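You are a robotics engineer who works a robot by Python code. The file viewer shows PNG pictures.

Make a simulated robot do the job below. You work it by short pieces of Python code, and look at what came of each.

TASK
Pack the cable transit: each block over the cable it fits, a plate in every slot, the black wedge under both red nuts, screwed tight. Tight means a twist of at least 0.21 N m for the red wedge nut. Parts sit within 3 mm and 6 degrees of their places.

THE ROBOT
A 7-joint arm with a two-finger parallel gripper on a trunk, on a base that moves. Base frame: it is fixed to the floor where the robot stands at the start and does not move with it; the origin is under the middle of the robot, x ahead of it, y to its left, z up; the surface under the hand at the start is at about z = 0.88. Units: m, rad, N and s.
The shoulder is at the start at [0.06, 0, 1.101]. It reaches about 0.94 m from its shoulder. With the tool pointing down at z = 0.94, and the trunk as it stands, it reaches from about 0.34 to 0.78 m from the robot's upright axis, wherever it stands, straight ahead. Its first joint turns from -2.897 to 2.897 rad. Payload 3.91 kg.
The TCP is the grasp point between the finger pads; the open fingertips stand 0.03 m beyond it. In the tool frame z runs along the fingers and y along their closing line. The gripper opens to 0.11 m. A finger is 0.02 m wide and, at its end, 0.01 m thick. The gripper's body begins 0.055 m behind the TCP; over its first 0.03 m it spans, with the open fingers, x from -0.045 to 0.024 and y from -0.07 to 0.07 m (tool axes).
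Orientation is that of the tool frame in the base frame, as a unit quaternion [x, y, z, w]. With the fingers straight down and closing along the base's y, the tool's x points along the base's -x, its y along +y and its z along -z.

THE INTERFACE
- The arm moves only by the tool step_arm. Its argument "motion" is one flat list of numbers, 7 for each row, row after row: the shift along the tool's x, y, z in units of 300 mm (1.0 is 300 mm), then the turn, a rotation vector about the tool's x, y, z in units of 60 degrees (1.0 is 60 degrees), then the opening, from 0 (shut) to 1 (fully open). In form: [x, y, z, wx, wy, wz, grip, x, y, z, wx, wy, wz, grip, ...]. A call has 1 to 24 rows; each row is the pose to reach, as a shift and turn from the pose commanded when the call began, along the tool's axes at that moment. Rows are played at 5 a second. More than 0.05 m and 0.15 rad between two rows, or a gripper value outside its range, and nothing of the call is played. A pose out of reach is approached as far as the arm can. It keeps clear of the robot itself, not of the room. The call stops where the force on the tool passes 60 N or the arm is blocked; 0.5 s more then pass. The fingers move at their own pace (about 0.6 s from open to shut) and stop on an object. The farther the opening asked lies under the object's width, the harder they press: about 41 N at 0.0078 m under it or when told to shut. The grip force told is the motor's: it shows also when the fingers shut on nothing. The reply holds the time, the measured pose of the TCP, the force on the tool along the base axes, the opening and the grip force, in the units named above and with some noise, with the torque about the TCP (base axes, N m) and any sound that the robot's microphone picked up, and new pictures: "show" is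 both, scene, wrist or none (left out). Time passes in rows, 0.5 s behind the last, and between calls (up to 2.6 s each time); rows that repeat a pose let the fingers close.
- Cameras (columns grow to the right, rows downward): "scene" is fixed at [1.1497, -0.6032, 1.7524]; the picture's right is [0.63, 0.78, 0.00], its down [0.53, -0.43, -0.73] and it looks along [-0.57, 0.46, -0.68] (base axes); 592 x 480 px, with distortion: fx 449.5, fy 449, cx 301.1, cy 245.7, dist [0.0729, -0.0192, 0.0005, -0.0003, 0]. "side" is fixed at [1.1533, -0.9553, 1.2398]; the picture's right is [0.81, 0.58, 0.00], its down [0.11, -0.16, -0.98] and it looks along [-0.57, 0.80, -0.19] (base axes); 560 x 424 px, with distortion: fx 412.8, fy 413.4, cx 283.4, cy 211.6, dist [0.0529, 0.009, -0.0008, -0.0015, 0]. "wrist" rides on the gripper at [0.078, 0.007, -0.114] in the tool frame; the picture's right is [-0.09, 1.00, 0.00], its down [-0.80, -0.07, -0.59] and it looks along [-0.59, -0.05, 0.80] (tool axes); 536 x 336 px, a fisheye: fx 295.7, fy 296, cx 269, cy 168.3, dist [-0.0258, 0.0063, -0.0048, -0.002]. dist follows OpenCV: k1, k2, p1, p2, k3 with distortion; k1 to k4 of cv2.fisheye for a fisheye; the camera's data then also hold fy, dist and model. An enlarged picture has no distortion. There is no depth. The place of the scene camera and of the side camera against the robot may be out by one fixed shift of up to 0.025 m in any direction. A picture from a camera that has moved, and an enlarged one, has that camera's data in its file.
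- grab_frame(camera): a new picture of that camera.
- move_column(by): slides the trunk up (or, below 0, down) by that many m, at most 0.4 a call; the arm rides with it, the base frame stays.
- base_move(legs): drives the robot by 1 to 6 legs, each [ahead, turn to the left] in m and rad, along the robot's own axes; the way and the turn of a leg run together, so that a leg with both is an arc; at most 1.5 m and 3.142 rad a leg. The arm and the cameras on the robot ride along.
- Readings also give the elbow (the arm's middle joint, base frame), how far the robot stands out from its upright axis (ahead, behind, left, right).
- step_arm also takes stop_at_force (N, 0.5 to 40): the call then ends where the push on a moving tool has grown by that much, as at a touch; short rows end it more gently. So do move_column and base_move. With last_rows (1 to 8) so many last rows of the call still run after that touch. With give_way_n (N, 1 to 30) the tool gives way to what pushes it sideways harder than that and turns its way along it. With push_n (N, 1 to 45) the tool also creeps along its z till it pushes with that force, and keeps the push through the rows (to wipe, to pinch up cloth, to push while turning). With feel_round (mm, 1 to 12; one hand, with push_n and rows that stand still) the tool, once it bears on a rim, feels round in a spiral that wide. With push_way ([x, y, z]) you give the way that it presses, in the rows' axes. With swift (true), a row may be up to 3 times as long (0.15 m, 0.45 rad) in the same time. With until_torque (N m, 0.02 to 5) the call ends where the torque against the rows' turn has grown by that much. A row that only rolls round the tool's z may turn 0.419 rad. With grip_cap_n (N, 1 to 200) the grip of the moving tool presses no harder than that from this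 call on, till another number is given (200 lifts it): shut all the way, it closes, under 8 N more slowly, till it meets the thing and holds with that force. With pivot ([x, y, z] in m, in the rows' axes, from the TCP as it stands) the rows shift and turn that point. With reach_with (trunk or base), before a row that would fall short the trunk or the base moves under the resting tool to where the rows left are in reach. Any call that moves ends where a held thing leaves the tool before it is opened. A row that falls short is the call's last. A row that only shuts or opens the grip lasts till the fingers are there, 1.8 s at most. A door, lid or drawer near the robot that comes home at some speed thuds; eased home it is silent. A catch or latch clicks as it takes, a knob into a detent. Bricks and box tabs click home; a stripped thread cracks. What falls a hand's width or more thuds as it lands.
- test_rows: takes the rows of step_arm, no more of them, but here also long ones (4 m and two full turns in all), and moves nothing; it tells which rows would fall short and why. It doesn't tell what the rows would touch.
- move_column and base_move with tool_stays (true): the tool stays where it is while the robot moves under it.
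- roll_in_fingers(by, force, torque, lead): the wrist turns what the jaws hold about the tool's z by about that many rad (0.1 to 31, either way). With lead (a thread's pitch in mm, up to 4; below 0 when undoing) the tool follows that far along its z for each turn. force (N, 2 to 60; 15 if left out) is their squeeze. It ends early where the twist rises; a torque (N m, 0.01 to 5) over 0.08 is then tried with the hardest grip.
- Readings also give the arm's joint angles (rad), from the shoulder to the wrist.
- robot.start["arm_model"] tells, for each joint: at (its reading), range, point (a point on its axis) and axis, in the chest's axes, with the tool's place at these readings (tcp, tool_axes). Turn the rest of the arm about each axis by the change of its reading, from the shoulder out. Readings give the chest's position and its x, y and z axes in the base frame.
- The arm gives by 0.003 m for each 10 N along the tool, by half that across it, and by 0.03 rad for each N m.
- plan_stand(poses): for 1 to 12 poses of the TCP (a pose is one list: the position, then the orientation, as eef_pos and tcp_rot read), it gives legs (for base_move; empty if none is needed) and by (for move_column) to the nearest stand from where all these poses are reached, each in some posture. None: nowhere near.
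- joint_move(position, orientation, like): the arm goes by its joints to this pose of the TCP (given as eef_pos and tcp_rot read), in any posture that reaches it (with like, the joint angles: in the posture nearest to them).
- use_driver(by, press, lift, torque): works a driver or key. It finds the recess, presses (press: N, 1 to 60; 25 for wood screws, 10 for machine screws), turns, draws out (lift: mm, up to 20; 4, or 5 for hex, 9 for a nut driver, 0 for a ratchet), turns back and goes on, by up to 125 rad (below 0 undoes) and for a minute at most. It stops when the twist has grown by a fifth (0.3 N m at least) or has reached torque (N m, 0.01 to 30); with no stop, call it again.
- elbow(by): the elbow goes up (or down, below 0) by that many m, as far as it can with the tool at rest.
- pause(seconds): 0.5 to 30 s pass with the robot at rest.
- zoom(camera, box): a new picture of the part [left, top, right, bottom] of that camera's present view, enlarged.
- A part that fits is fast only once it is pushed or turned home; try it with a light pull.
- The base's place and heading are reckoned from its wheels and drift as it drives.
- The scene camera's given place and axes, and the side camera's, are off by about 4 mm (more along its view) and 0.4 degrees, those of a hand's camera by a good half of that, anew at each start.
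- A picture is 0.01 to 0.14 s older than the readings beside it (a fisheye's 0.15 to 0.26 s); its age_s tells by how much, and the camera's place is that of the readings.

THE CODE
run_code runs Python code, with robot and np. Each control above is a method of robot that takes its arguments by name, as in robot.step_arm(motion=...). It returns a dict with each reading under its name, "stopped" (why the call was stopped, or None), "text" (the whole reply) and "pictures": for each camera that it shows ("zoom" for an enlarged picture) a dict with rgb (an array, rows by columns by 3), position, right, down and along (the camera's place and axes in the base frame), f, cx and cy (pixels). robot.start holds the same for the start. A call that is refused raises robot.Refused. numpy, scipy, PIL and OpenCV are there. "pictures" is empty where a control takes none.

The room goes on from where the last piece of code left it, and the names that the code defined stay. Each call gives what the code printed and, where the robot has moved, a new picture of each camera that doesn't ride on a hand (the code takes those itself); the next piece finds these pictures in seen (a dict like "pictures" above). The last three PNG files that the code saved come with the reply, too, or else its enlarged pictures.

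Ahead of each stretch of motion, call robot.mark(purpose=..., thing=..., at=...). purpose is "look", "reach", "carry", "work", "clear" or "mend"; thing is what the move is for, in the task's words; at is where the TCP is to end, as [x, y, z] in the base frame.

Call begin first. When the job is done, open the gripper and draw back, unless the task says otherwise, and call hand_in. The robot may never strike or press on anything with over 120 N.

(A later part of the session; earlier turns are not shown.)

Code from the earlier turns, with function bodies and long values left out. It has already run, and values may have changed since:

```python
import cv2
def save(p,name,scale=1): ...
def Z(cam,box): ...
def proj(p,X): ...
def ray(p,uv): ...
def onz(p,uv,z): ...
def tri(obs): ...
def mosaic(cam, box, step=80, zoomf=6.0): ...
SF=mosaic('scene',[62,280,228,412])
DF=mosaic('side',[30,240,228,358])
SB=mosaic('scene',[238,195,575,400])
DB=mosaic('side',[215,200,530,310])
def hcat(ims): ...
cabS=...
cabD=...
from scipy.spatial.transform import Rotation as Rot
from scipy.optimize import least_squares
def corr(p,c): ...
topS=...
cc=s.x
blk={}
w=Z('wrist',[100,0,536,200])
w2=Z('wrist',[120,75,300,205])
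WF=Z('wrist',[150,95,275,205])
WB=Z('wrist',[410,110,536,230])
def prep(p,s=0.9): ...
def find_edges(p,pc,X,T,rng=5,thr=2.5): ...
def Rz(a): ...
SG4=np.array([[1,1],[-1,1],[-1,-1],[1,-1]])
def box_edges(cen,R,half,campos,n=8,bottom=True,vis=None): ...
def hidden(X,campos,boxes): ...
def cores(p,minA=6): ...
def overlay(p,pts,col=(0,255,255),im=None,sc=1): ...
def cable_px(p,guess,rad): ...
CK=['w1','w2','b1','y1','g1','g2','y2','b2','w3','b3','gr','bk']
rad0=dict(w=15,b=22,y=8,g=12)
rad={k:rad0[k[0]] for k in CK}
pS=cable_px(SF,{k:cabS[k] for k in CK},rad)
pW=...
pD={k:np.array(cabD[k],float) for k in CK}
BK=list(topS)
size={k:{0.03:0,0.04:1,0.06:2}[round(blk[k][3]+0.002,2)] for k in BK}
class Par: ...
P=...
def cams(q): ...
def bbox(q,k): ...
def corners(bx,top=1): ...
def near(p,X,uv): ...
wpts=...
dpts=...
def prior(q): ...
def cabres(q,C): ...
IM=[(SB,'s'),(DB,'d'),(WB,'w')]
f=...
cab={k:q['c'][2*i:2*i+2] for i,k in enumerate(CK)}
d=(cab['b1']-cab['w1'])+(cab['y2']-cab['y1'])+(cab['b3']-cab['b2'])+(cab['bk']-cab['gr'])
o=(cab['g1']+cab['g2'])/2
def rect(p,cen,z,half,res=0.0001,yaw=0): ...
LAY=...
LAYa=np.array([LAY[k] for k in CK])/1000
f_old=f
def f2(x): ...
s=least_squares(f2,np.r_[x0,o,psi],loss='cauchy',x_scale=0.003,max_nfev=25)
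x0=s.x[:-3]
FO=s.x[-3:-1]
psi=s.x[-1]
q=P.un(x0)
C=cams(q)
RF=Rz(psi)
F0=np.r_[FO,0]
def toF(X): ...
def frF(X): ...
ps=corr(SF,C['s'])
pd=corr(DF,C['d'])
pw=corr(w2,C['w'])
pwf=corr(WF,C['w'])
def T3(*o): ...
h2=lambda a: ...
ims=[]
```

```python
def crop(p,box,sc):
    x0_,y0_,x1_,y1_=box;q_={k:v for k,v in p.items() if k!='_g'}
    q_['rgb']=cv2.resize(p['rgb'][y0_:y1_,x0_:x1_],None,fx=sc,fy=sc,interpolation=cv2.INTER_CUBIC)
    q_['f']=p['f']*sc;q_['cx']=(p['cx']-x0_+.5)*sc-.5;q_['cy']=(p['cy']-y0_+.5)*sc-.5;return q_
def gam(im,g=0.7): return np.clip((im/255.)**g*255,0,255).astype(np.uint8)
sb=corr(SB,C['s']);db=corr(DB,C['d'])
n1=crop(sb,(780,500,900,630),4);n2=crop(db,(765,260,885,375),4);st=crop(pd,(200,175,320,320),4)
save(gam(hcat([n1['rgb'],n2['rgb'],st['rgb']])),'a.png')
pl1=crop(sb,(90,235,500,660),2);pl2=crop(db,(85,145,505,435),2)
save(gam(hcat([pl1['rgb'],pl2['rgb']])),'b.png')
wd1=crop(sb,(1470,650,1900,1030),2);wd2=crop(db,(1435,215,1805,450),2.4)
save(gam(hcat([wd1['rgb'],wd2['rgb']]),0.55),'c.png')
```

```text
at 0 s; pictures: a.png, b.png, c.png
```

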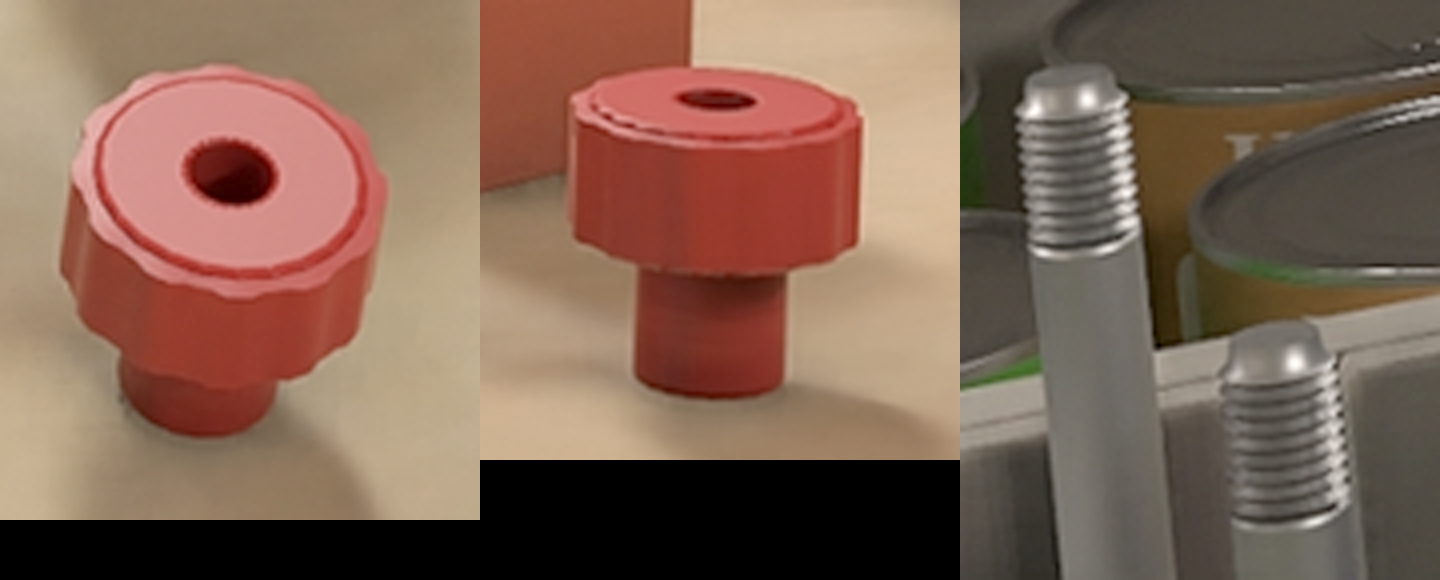

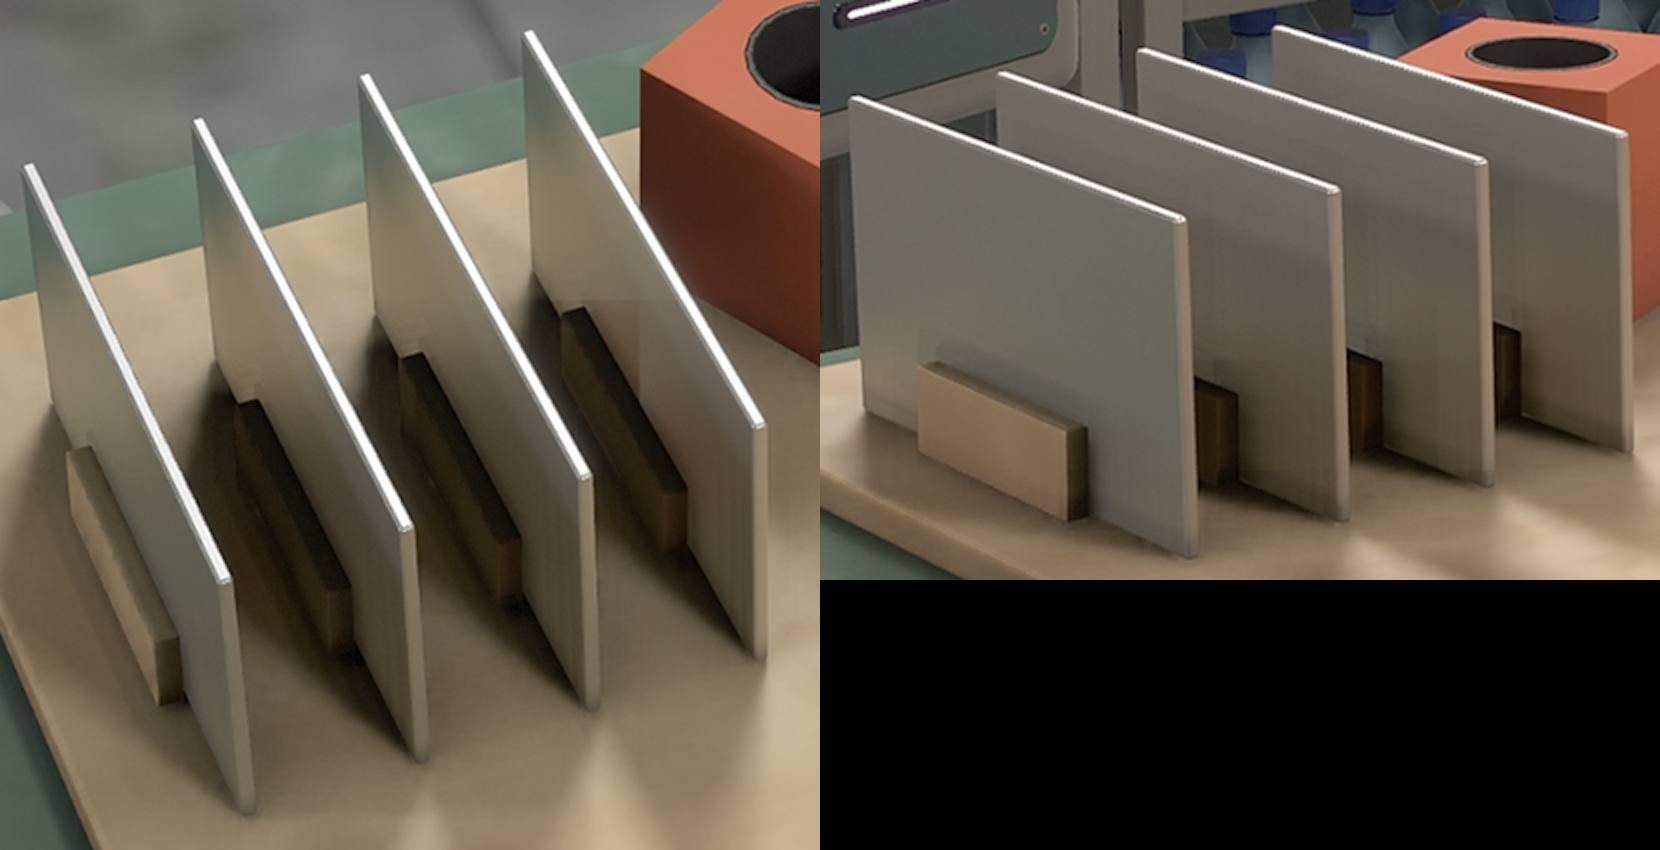

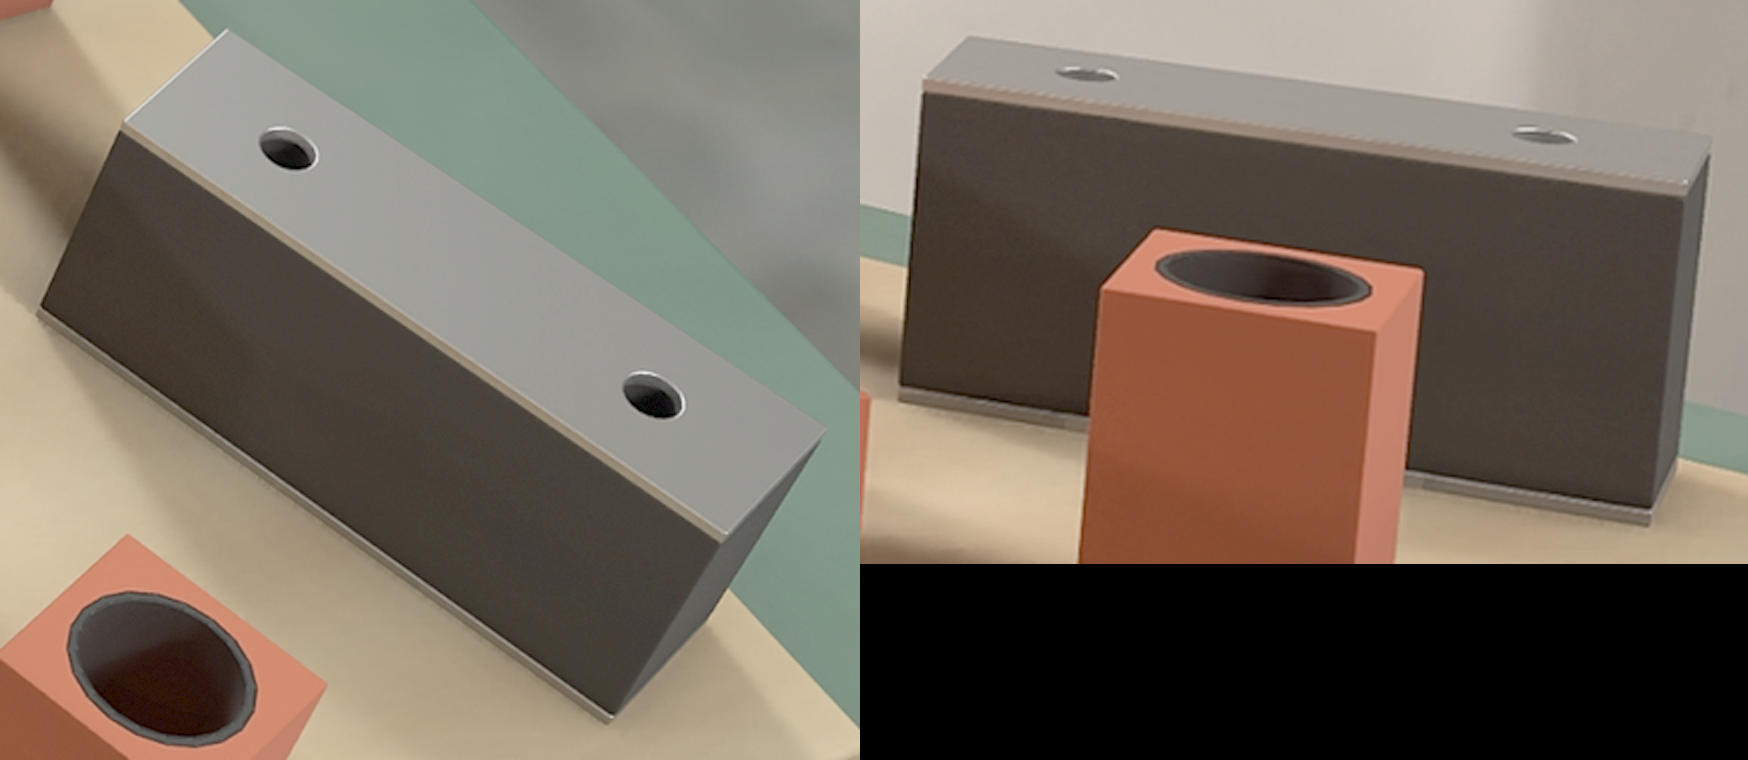

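```python
def T3w(*o):
    X,r=tri(o);return X,np.round(np.array(r)*1000,1)
PLT=[]
for a,b,c,d in [((29,166),(855,97),(224,581),(1180,218)),((199,121),(1002,72),(405,527),(1333,189)),((365,76),(1144,49),(585,476),(1481,160)),((529,32),(1278,27),(759,425),(1622,133))]:
    A_,r1=T3w((pl1,a),(pl2,(b[0]-820,b[1])));B_,r2=T3w((pl1,c),(pl2,(d[0]-820,d[1])));PLT.append((A_+B_)/2)
    print(A_,B_,r1,r2,np.linalg.norm(A_-B_),np.degrees(np.arctan2(*(B_-A_)[1::-1])),toF((A_+B_)/2))
print('plate bottom',T3w((pl1,(249,814)),(pl2,(1191-820,557))))
print('rack top',T3w((pl1,(157,641)),(pl2,(1070-820,431))))
H1,_=T3w((wd1,(289,148)),(wd2,(1087-860,74)));H2,_=T3w((wd1,(654,395)),(wd2,(1545-860,134)));print(H1,H2,np.linalg.norm(H1-H2),np.degrees(np.arctan2(*(H2-H1)[1::-1])))
Wc=onz(wd1,[(228,29),(826,430),(726,537),(121,124)],H1[2]);print(Wc,np.linalg.norm(np.roll(Wc,-1,0)-Wc,axis=1))
print('hole',np.linalg.norm(np.diff(onz(wd1,[(624,385),(684,405)],H1[2]),axis=0)))
print('nut2',T3w((n1,(231,172)),(n2,(717-480,99))),'nut1',T3w((sb,(719,213)),(db,(601,184)),(corr(WB,C['w']),h2((629,445)))))
N2=T3w((n1,(231,172)),(n2,(717-480,99)))[0];dd=(N2-n2['position'])@n2['along']/n2['f']
print('nut d',291*dd,'stem',150*dd,'hole',78*dd,'head h',130*dd,'stem h',130*dd)
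dd=(frF([0.0366,-0.081,0.96])-st['position'])@st['along']/st['f'];print('stud d',128*dd,'pitch',(525-378)/8*dd,'top',75*dd,'thread len',(525-335)*dd)
print('centre',Wc.mean(0))
for k in BK:print(k,toF(bbox(q,k)[0]),(np.degrees(q['b'][3*BK.index(k)+2]-psi)+45)%90-45)
print('robot in F',toF([0,0,0]),'table edge',toF(onz(corr(w,C['w']),np.array([(0,447),(480,558),(990,682)])/2,0.88)))
```

```text
[ 0.4247 -0.1655  0.958 ] [ 0.547 -0.204  0.958] [0.2 0.2] [0.1 0.1] 0.1282382289007386 -17.470856908092333 [[-0.068   0.3181  0.958 ]]
[ 0.4361 -0.1294  0.9581] [ 0.5578 -0.1676  0.9578] [0.2 0.2] [0.1 0.1] 0.1275251760935629 -17.44134340145324 [[-0.0682  0.356   0.958 ]]
[ 0.4473 -0.0931  0.9581] [ 0.5694 -0.1314  0.9579] [0. 0.] [0.2 0.2] 0.12795650756486193 -17.438977184564042 [[-0.0681  0.394   0.958 ]]
[ 0.4581 -0.0566  0.9577] [ 0.5806 -0.0954  0.9579] [0.1 0.1] [0.1 0.1] 0.12851857477032774 -17.554482576992438 [[-0.0683  0.4319  0.9578]]
plate bottom (array([ 0.5471, -0.202 ,  0.8866]), array([0.1, 0.1]))
rack top (array([ 0.5118, -0.198 ,  0.9059]), array([0.3, 0.3]))
[0.9475 0.1471 0.9461] [1.0194 0.1474 0.9466] 0.07194154436763087 0.29238492172025804
[[0.9242 0.1633 0.9461]
 [1.0422 0.1643 0.9461]
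 [1.0429 0.1299 0.9461]
 [0.9246 0.128  0.9461]] [0.118  0.0344 0.1183 0.0354]
hole 0.009914561817455696
nut2 (array([0.6881, 0.0113, 0.9184]), array([0., 0.])) nut1 (array([0.5093, 0.1188, 0.9179]), array([0.1, 0.1, 0.2]))
nut d 0.03198050684006891 stem 0.016484797340241705 hole 0.008572094616925686 head h 0.014286824361542811 stem h 0.014286824361542811
stud d 0.00930937380265824 pitch 0.0013364042470612903 top 0.0054547112124950625 thread len 0.013818601738320824
centre [0.9835 0.1464 0.9461]
A [[-0.113   0.4948  0.9163]] 28.291348470168757
B [[-0.0194  0.6132  0.9163]] 0.45546845014156645
C [[-0.1424  0.7915  0.9163]] -36.70960893382369
D [[-0.0135  0.7231  0.9163]] -21.9977719830116
E [[0.1216 0.72   0.9163]] -14.77292607222018
F [[0.1801 0.7879 0.9163]] -3.588605422937242
G [[0.1718 0.6082 0.9163]] 25.214304244984817
H [[0.2353 0.6835 0.9163]] 29.266154188864505
I [[0.1203 0.3729 0.9163]] -28.863305581186808
J [[0.2643 0.4511 0.9163]] -4.558563680959374
K [[0.3242 0.5656 0.9163]] -26.87085654657114
L [[0.3553 0.6762 0.9163]] 16.963850291222023
robot in F [[-0.5868  0.3499  0.    ]] table edge [[-0.2061 -0.2015  0.88  ]
 [-0.208   0.2403  0.88  ]
 [-0.2043  0.8849  0.88  ]]
at 0 s; pictures: none, as the robot has not moved
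```

```python
AM=robot.start['arm_model'];AT=np.array(AM['at']);AP=np.array(AM['point']);AX=np.array(AM['axis']);AX/=np.linalg.norm(AX,axis=1)[:,None];RNG=np.array(AM['range'])
def fk(j):
    R=np.eye(3);t=np.zeros(3);pts=[]
    for i in range(7):
        pts.append(R@AP[i]+t);Ri=Rot.from_rotvec(AX[i]*(j[i]-AT[i])).as_matrix();t=t+R@(AP[i]-Ri@AP[i]);R=R@Ri
    return R@np.array(AM['tcp'])+t,R@np.array(AM['tool_axes']).T,pts
for j4 in[0.035,0.2,0.4,0.6,0.8,1.0]:
    j=AT.copy();j[3]=j4;p_=fk(j)[2];print(j4,np.linalg.norm(p_[5]-p_[1]).round(4))
RD=np.diag([-1.,1,-1])
def TR(yaw,tilt=0): return Rz(yaw)@Rot.from_rotvec([0,-tilt,0]).as_matrix()@RD   # tilt>0: fingers point ahead
print(TR(0,0.5)[:,2])
WED=np.r_[(H1[:2]+H2[:2])/2,0.946];wyaw=np.arctan2(*(H2-H1)[1::-1])
for b0 in[0.367,0.40,0.43,0.46]:
    sh_=np.array([-0.417,b0,1.101]);out=[]
    for nm,pos,yaw in[(k,bbox(q,k)[0],((q['b'][3*BK.index(k)+2]-psi)+np.pi/4)%(np.pi/2)-np.pi/4) for k in 'FHJKL']+[('W',WED,wyaw-psi)]:
        o_=[]
        for t in np.radians([0,20,30,35]):
            tip=toF(np.r_[pos[:2],0.933])[0];wr=tip-TR(yaw,t)[:,2]*0.235;o_.append(np.linalg.norm(wr-sh_))
        out.append((nm,np.round(o_,3)))
    print(b0,out,'stud',np.linalg.norm(np.array([0.036,-0.081,0.975+0.235])-sh_).round(3))
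def drive(st,legs):
    a,b,h=st;mx=-9
    for d,t in legs:
        for i in range(50):
            h+=t/100;a+=d/50*np.cos(h);b+=d/50*np.sin(h);h+=t/100;mx=max(mx,a+0.25*np.cos(h)+0.23*abs(np.sin(h)))
    return np.array([a,b,np.degrees(h),mx])
st0=(-0.5868,0.3499,-psi)
for legs in[[(0.11,psi)],[(0.03,0.75),(0.075,-0.75+psi),(0.035,0)],[(0.0,0.8),(0.075,-0.35),(0.03,-0.45+psi),(0.04,0)],[(0.04,0.9),(0.05,-0.9+psi),(0.05,0)],[(0.05,1.0),(0.05,-1.0+psi),(0.042,0)]]:print(legs,drive(st0,legs))
print(onz(corr(robot.start['pictures']['scene'],C['s']),[(118,250),(250,180),(36,298)],0))
```

```text
0.035 0.7312
0.2 0.7339
0.4 0.7305
0.6 0.7198
0.8 0.7019
1.0 0.677
[ 0.4794  0.     -0.8776]
0.367 [('F', array([0.734, 0.672, 0.644, 0.632])), ('H', array([0.728, 0.647, 0.609, 0.591])), ('J', array([0.69 , 0.61 , 0.573, 0.556])), ('K', array([0.77 , 0.712, 0.685, 0.673])), ('L', array([0.835, 0.754, 0.716, 0.698])), ('W', array([0.839, 0.76 , 0.723, 0.705]))] stud 0.646
0.4 [('F', array([0.715, 0.651, 0.623, 0.61 ])), ('H', array([0.714, 0.633, 0.595, 0.578])), ('J', array([0.686, 0.606, 0.568, 0.551])), ('K', array([0.762, 0.701, 0.674, 0.661])), ('L', array([0.823, 0.742, 0.704, 0.686])), ('W', array([0.823, 0.743, 0.706, 0.688]))] stud 0.67
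0.43 [('F', array([0.699, 0.634, 0.604, 0.591])), ('H', array([0.703, 0.623, 0.585, 0.567])), ('J', array([0.685, 0.604, 0.566, 0.548])), ('K', array([0.756, 0.693, 0.665, 0.652])), ('L', array([0.813, 0.732, 0.694, 0.676])), ('W', array([0.809, 0.729, 0.692, 0.674]))] stud 0.692
0.46 [('F', array([0.685, 0.617, 0.586, 0.572])), ('H', array([0.693, 0.613, 0.575, 0.558])), ('J', array([0.685, 0.603, 0.565, 0.547])), ('K', array([0.752, 0.686, 0.657, 0.643])), ('L', array([0.805, 0.724, 0.685, 0.668])), ('W', array([0.797, 0.716, 0.678, 0.661]))] stud 0.714
[(0.11, np.float64(-0.3020727444270545))] [-0.4785  0.3664 -0.     -0.2285]
[(0.03, 0.75), (0.075, np.float64(-1.0520727444270546)), (0.035, 0)] [-0.4671  0.4042 -0.     -0.2059]
[(0.0, 0.8), (0.075, -0.35), (0.03, np.float64(-0.7520727444270545)), (0.04, 0)] [-0.4748  0.4203  0.     -0.2007]
[(0.04, 0.9), (0.05, np.float64(-1.2020727444270545)), (0.05, 0)] [-0.4698  0.4029  0.     -0.2067]
[(0.05, 1.0), (0.05, np.float64(-1.3020727444270546)), (0.042, 0)] [-0.4744  0.4126  0.     -0.2015]
[[-0.9389 -0.2334  0.    ]
 [-1.0471  0.7266  0.    ]
 [-0.8547 -0.6808  0.    ]]
at 0 s; pictures: none, as the robot has not moved
```

```python
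robot.mark(purpose='reach',thing='blocks on the board',at=list(frF([-0.20,0.006,1.2156])))
r=robot.base_move(legs=[[0.11,float(psi)]]);print(r['text'])
WF2=Z('wrist',[200,80,340,220]);save(WF2,'a.png',2);save(robot.grab_frame(camera='wrist')['pictures']['wrist'],'b.png',2)
```

```text
time: 1.6
eef_pos: [0.2677, -0.443, 1.2152]
tcp_rot: [0.15, 0.989, -0.001, 0.0]
contact_force: [0.4, 0.6, 0.4]
moment: [-0.01, -0.02, 0.02]
finger_gap: 0.11
finger_force: 0.0
joint angles: [0.089, 0.173, -1.061, 1.742, 0.155, 1.316, -1.183]
elbow: [0.2307, -0.0978, 1.4732]
trunk travel left (down, up): [-0.546, 0.064]
robot x, y, heading: [0.1075, -0.0156, -0.301]
stands out: [0.329, 0.257, 0.258, 0.431]
chest position: [0.1095, -0.0165, 1.1001]
chest axes: [[0.9546, -0.2978, -0.0003], [0.2978, 0.9546, 0.0001], [0.0002, -0.0001, 1.0]]
at 2 s; pictures: scene, side, a.png, b.png
```

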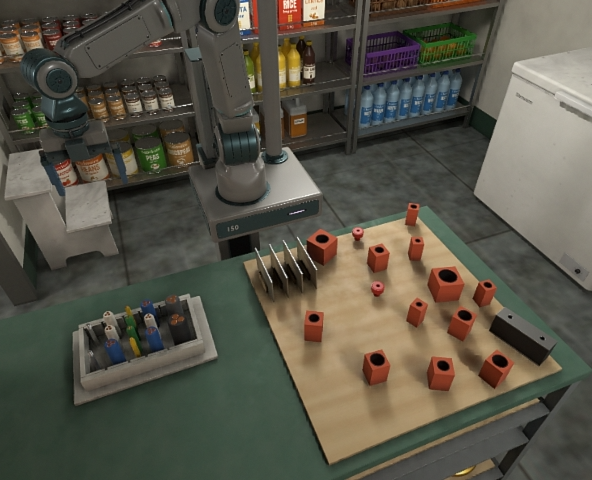

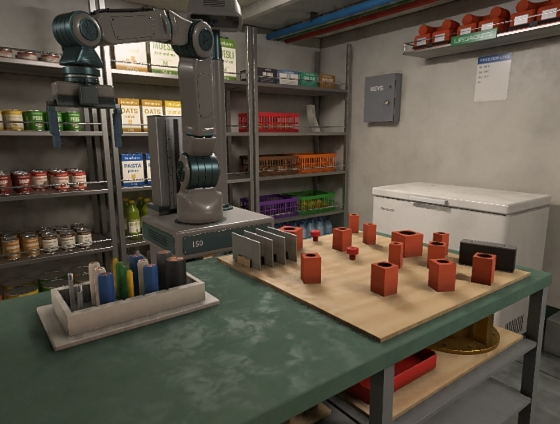

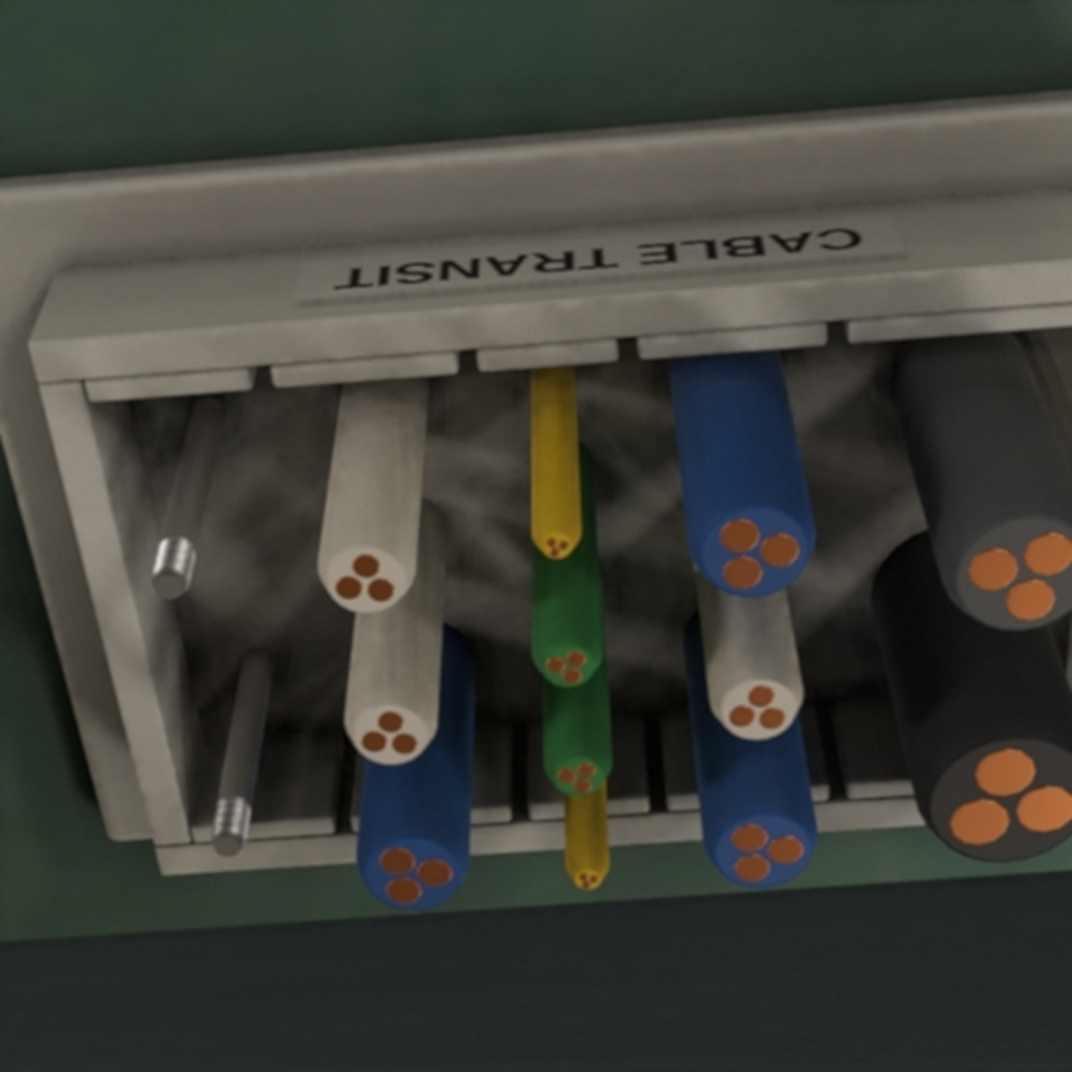

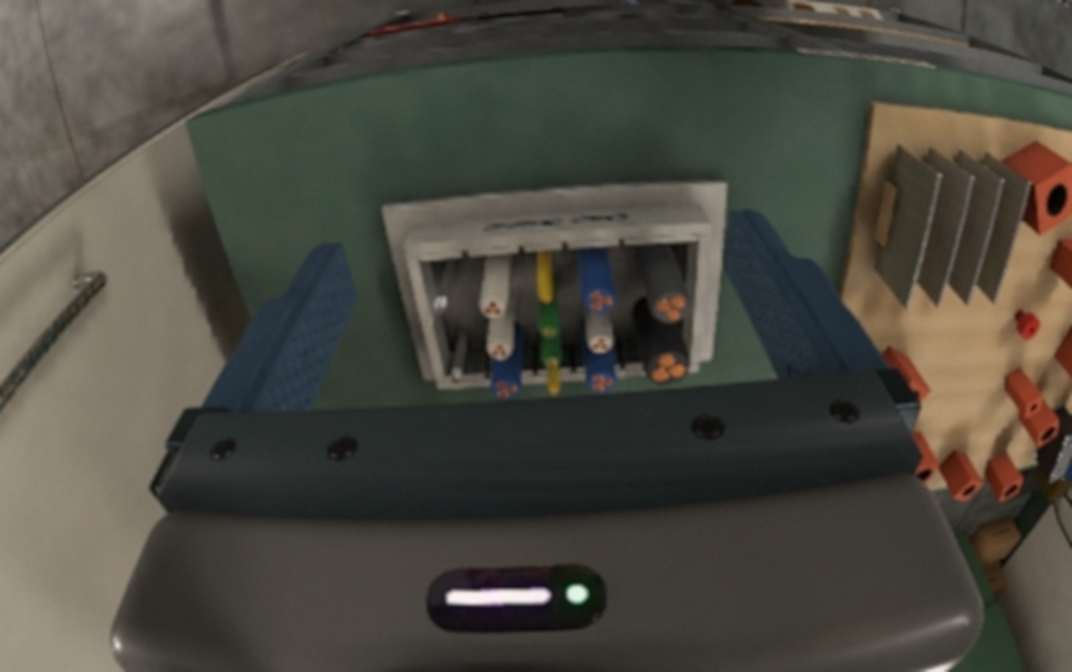

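```python
CS=C['s'].copy();CD=C['d'].copy();ZC=float(q['zc'][0]);ZT=0.946;ZF=0.888
CAB={k:frF([LAY[k][0]/1000,LAY[k][1]/1000,ZC]) for k in CK}
BOX={k:(np.r_[bbox(q,k)[0][:2],ZT-0.03],bbox(q,k)[1],np.array([[0.0144,0.0194,0.0294][size[k]]]*2+[0.03])) for k in BK}
def view(cam,X,half=0.06):
    """corrected enlarged picture around world point X"""
    c={'scene':CS,'side':CD}[cam];b=corr(robot.start['pictures'][cam],c);uv=proj(b,X)[0];h=half*b['f']/((X-b['position'])@b['along']);h=max(h,30)
    H,W=b['rgb'].shape[:2];w_=h*W/H
    x0_=int(np.clip(uv[0]-w_,0,W-2*w_));y0_=int(np.clip(uv[1]-h,0,H-2*h))
    return corr(Z(cam,[x0_,y0_,int(x0_+2*w_),int(y0_+2*h)]),c)
def pose(r): return np.array(r['eef_pos']),Rot.from_quat(r['tcp_rot']).as_matrix()
p0,R0=pose(r)
WF2=Z('wrist',[200,80,370,220])
g={k:proj(WF2,CAB[k])[0] for k in CK};pp=cable_px(WF2,g,{k:v*1.0+4 for k,v in rad.items()});print({k:(pp[k]-g[k]).round(1) for k in pp})
wb=Z('wrist',[420,50,536,260]);save(overlay(wb,np.vstack([proj(wb,corners(BOX[k])) for k in BK]),sc=2),'b.png')
v1=view('scene',p0,0.09);v2=view('side',p0,0.09)
tips=np.array([[sx*0.01,sy*y,z] for sx in(1,-1) for sy in(1,-1) for y in(0.055,0.065) for z in(0.03,0)])@R0.T+p0
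save(hcat([overlay(v1,proj(v1,tips),sc=1.6),overlay(v2,proj(v2,tips),sc=1.8)]),'a.png')
```

```text
{'w1': array([-4.2,  1. ]), 'w2': array([-4.1,  0.5]), 'b1': array([-4. ,  0.2]), 'y1': array([-4.7,  0.9]), 'g1': array([-4.5,  0.8]), 'g2': array([-4.4,  0.5]), 'y2': array([-4.3,  0.1]), 'b2': array([-4.8,  1. ]), 'w3': array([-4.8,  0.6]), 'b3': array([-4.6,  0.1]), 'gr': array([-5.3,  0.8]), 'bk': array([-5. , -0.1])}
at 2 s; pictures: b.png, a.png
```

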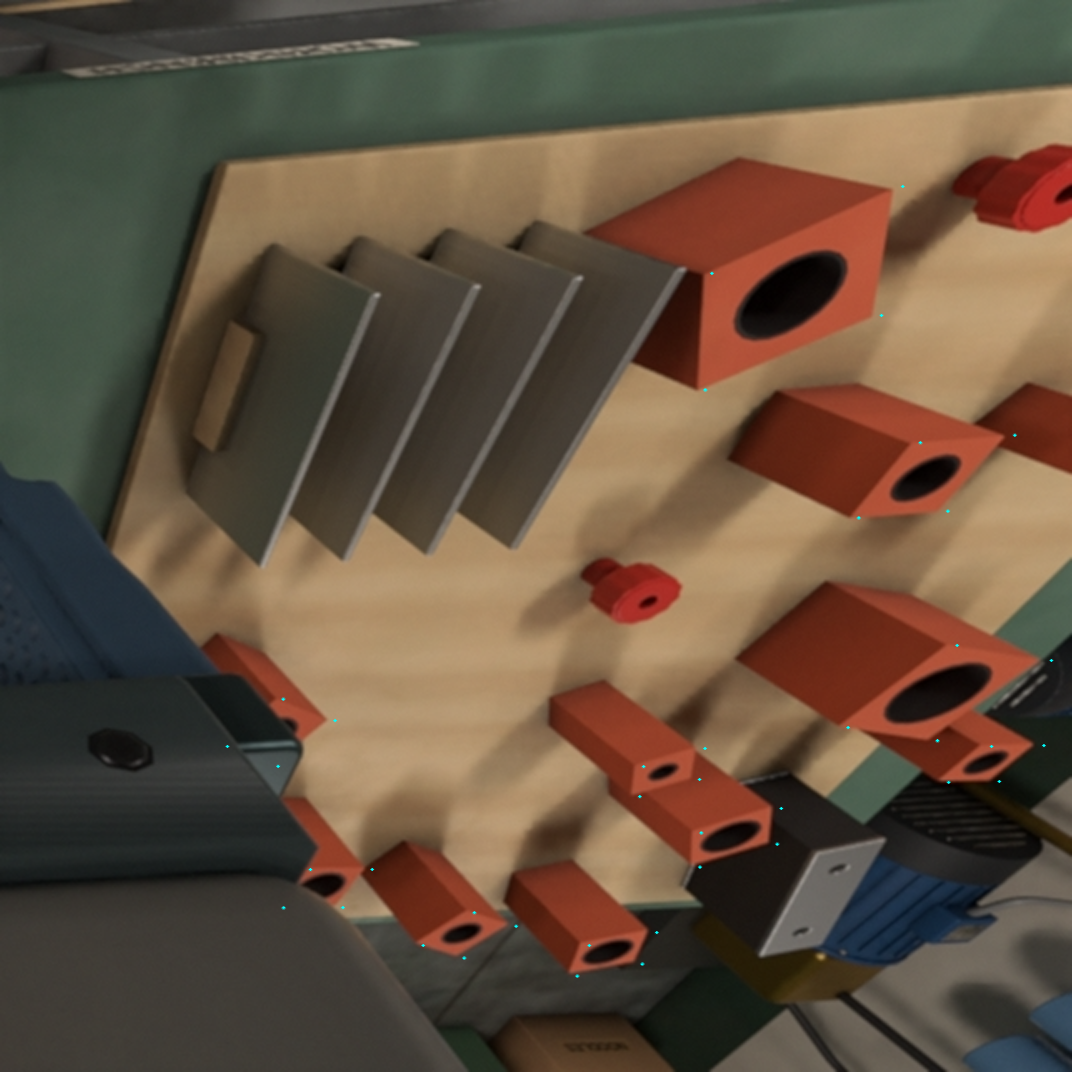

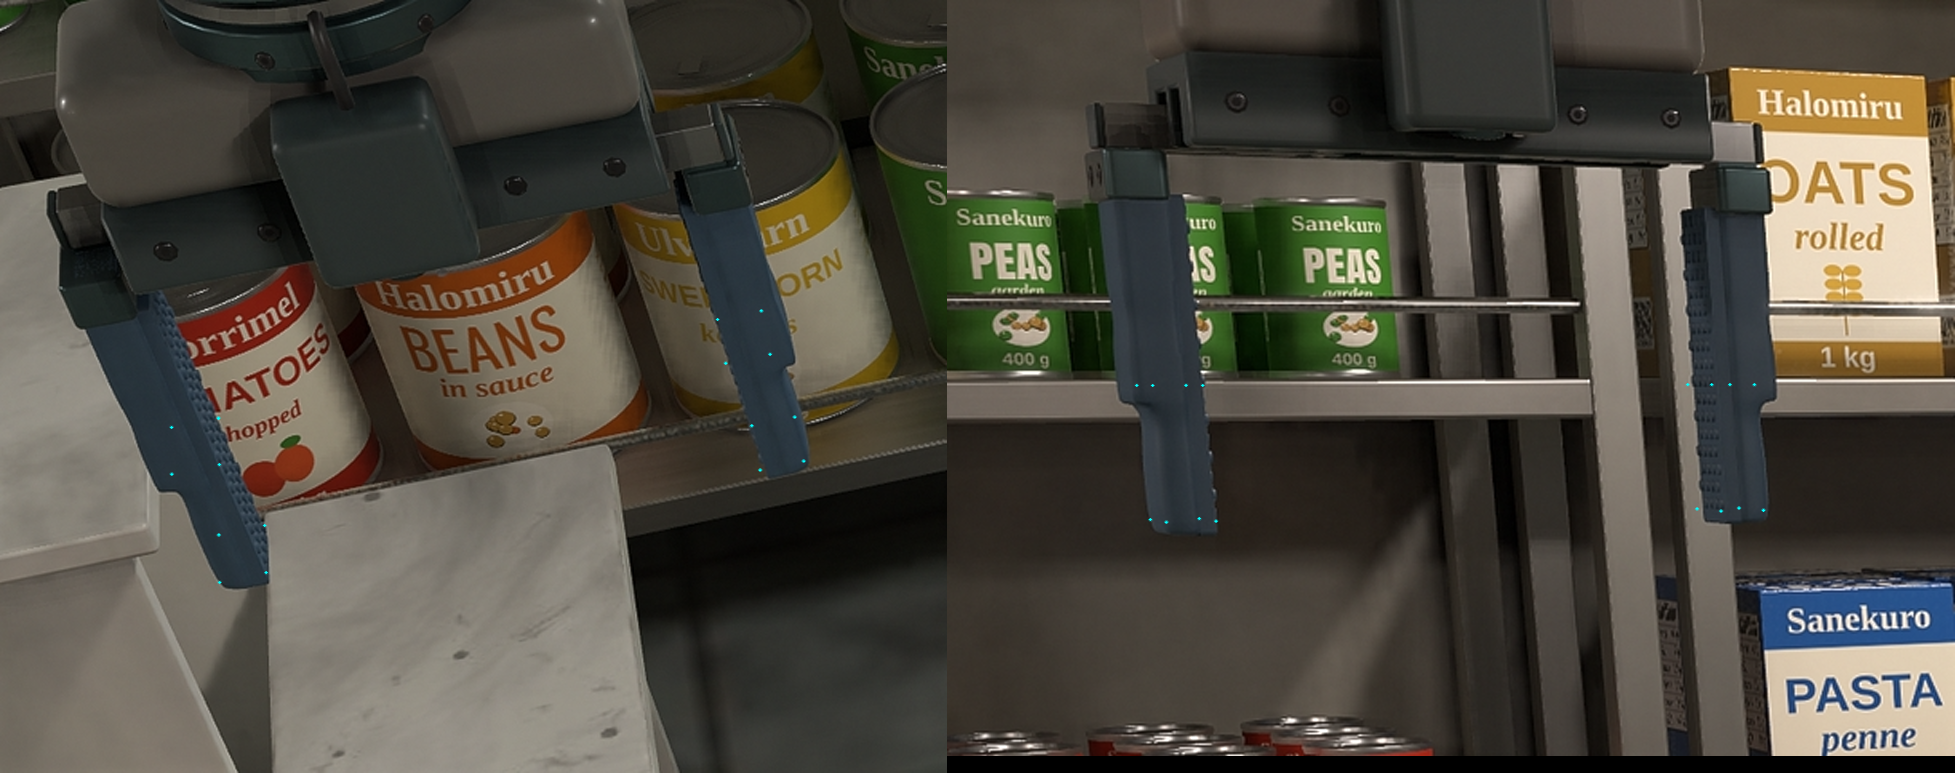

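```python
from scipy.spatial.transform import Slerp
class S: pass
S.p,S.R=p0.copy(),R0.copy();S.g=0.11;S.log=[];S.r=r
S.W=np.array([-0.001,0.001,-0.003,0,0,0.]);WC=frF([0,0.3,0.96])   # world = Rw(reading-WC)+WC+t
def r2w(p,R): Rw=Rot.from_rotvec(S.W[3:]).as_matrix();return Rw@(p-WC)+WC+S.W[:3],Rw@R
def w2r(p,R): Rw=Rot.from_rotvec(S.W[3:]).as_matrix();return Rw.T@(p-WC-S.W[:3])+WC,Rw.T@R
def path(wps,vmax=0.047,wmax=0.135,acc=0.016,start=None):
    """wps: (pos,R,gap,blend) in the command frame; returns list of (p,R,gap), corners rounded, eased ends"""
    W=[(start or (S.p,S.R,S.g))+(0,)]+list(wps);P_=np.array([w[0] for w in W]);n=len(W)
    L=np.maximum(np.linalg.norm(np.diff(P_,axis=0),axis=1),1e-6);us=[0.];ps=[P_[0]]
    for i in range(1,n):
        b=min(W[i][3],L[i-1]*(1 if i==1 else .5),L[i]*(1 if i==n-2 else .5)) if i<n-1 else 0
        A_=P_[i]-(P_[i]-P_[i-1])/L[i-1]*b;ua=i-b/L[i-1];pl,ul=ps[-1],us[-1]
        for t in np.linspace(0,1,60)[1:]: ps.append(pl+(A_-pl)*t);us.append(ul+(ua-ul)*t)
        if b>0:
            B_=P_[i]+(P_[i+1]-P_[i])/L[i]*b;ub=i+b/L[i]
            for t in np.linspace(0,1,40)[1:]: ps.append((1-t)**2*A_+2*t*(1-t)*P_[i]+t*t*B_);us.append((1-t)**2*ua+2*t*(1-t)*i+t*t*ub)
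    ps=np.array(ps);us=np.clip(us,0,n-1);sl=Slerp(np.arange(n),Rot.from_matrix([w[1] for w in W]));Rs=sl(us)
    ds=np.maximum(np.linalg.norm(np.diff(ps,axis=0),axis=1),(Rs[:-1].inv()*Rs[1:]).magnitude()*vmax/wmax)+1e-9;s_=np.r_[0,np.cumsum(ds)];T=s_[-1]
    N=1
    while True:
        v=np.minimum(vmax,acc*np.minimum(np.arange(1,N+1),np.arange(N,0,-1)*0.8))
        if v.sum()>=T:break
        N+=1
    sk=np.cumsum(v)/v.sum()*T;uk=np.clip(np.interp(sk,s_,us),0,n-1)
    return [(np.array([np.interp(x,s_,ps[:,j]) for j in range(3)]),sl(u).as_matrix(),float(np.interp(u,np.arange(n),[w[2] for w in W]))) for x,u in zip(sk,uk)]
def rows(seq):
    return [float(v) for p,R,g in seq for v in np.r_[S.R.T@(p-S.p)/0.3,Rot.from_matrix(S.R.T@R).as_rotvec()/(np.pi/3),np.clip(g/0.11,0,1)]]
def test(seq): print(len(seq),robot.test_rows(motion=rows(seq[:24]))['text'])
def run(seq,quiet=False,**kw):
    while seq:
        part,seq=seq[:24],seq[24:]
        r=robot.step_arm(motion=rows(part),**kw);S.r=r;p,R=pose(r)
        if r['stopped']:
            print('STOPPED',r['text']);S.p,S.R=p,R;S.g=part[0][2];return r
        S.p,S.R,S.g=part[-1];S.log.append((S.p,S.R,p,R))
    if not quiet: print('t',r['time'],'err mm',((p-S.p)@RF*1000).round(1),'mrad',(Rot.from_matrix(R@S.R.T).as_rotvec()@RF*1000).round(1),'F',(np.array(r['contact_force'])@RF).round(1),'gap',r['finger_gap'],r['finger_force'],'elbow z',r['elbow'][2],'j',r['joint angles'])
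    return r
def yawof(R): return np.arctan2(R[1,0],R[0,0])
def grasp_pose(k,tilt=0,depth=0.012,da=0,turn=0):
    c,Rb,h=BOX[k];y=psi+((yawof(Rb)-psi+np.pi/4)%(np.pi/2)-np.pi/4)+turn;R=TR(y,tilt)
    tip=np.r_[c[:2],c[2]+h[2]-depth]+Rz(y)@[da,0,0]
    return tip-R[:,2]*0.03,R,y
UP=np.array([0,0,1.])
gp,gR,gy=grasp_pose('A');a_,b_=w2r(gp+UP*0.045,gR)
seq=path([(frF([-0.10,0.25,1.10]),TR(psi+0.3),0.09,0.15),(a_+UP*0.04,b_,0.074,0.04),(a_,b_,0.074,0)]);test(seq)
```

```text
15 every row is in reach
at 2 s; pictures: scene, side
```

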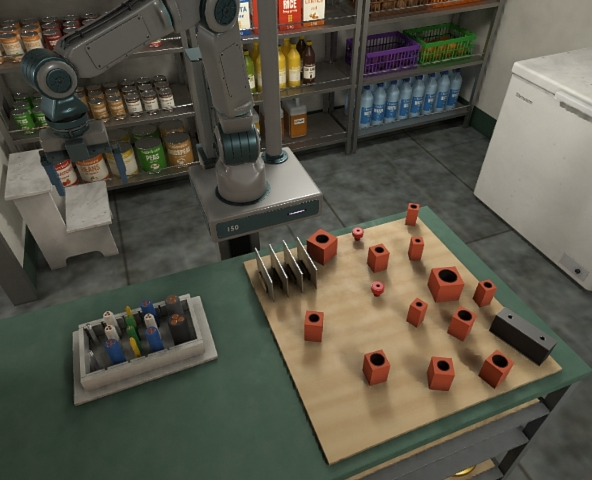

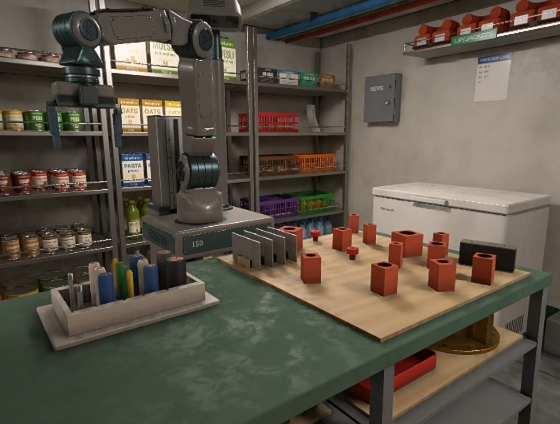

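```python
VIEWS=[dict(p=p0,R=R0,ims=[WF2,wb],cab=[(WF2,pp)],boxes=dict(BOX))]
robot.mark(purpose='reach',thing='block for the grey cable',at=list(w2r(gp,gR)[0]))
a_,b_=w2r(gp+UP*0.032,gR)
r=run(path([(frF([-0.10,0.25,1.10]),TR(psi+0.3),0.09,0.15),(a_+UP*0.05,b_,0.074,0.04),(a_,b_,0.074,0)]))
def tipsw(r,gap=None):
    p,R=r2w(*pose(r));g=(gap or r['finger_gap'])/2
    return np.array([[sx*0.01,sy*y,z] for sx in(1,-1) for sy in(1,-1) for y in(g,g+0.01) for z in(0.03,0.002)])@R.T+p
def show(X,pts=None,half=0.07,name='a.png',g=0.8):
    out=[]
    for cam,sc_ in(('scene',1.5),('side',1.7)):
        v=view(cam,X,half);v['rgb']=gam(v['rgb'],g);out.append(overlay(v,proj(v,pts) if pts is not None else np.zeros((0,2)),sc=sc_))
    save(hcat(out),name)
show(gp-UP*0.01,np.vstack([tipsw(r),corners(BOX['A'])]))
wv=Z('wrist',[110,0,430,200]);save(overlay(wv,np.vstack([proj(wv,corners(BOX[k])) for k in BK]+[proj(wv,corners(BOX['A'],-1))]),sc=2),'b.png')
```

```text
t 5.4 err mm [-0.2 -0.  -0.3] mrad [-1.8 -0.8 -3.5] F [-0.1 -0.7 -0.1] gap 0.0739 0.1 elbow z 1.4699 j [-0.688, 0.176, -0.312, 2.368, 0.091, 0.607, -0.187]
at 5 s; pictures: scene, side, a.png, b.png
```

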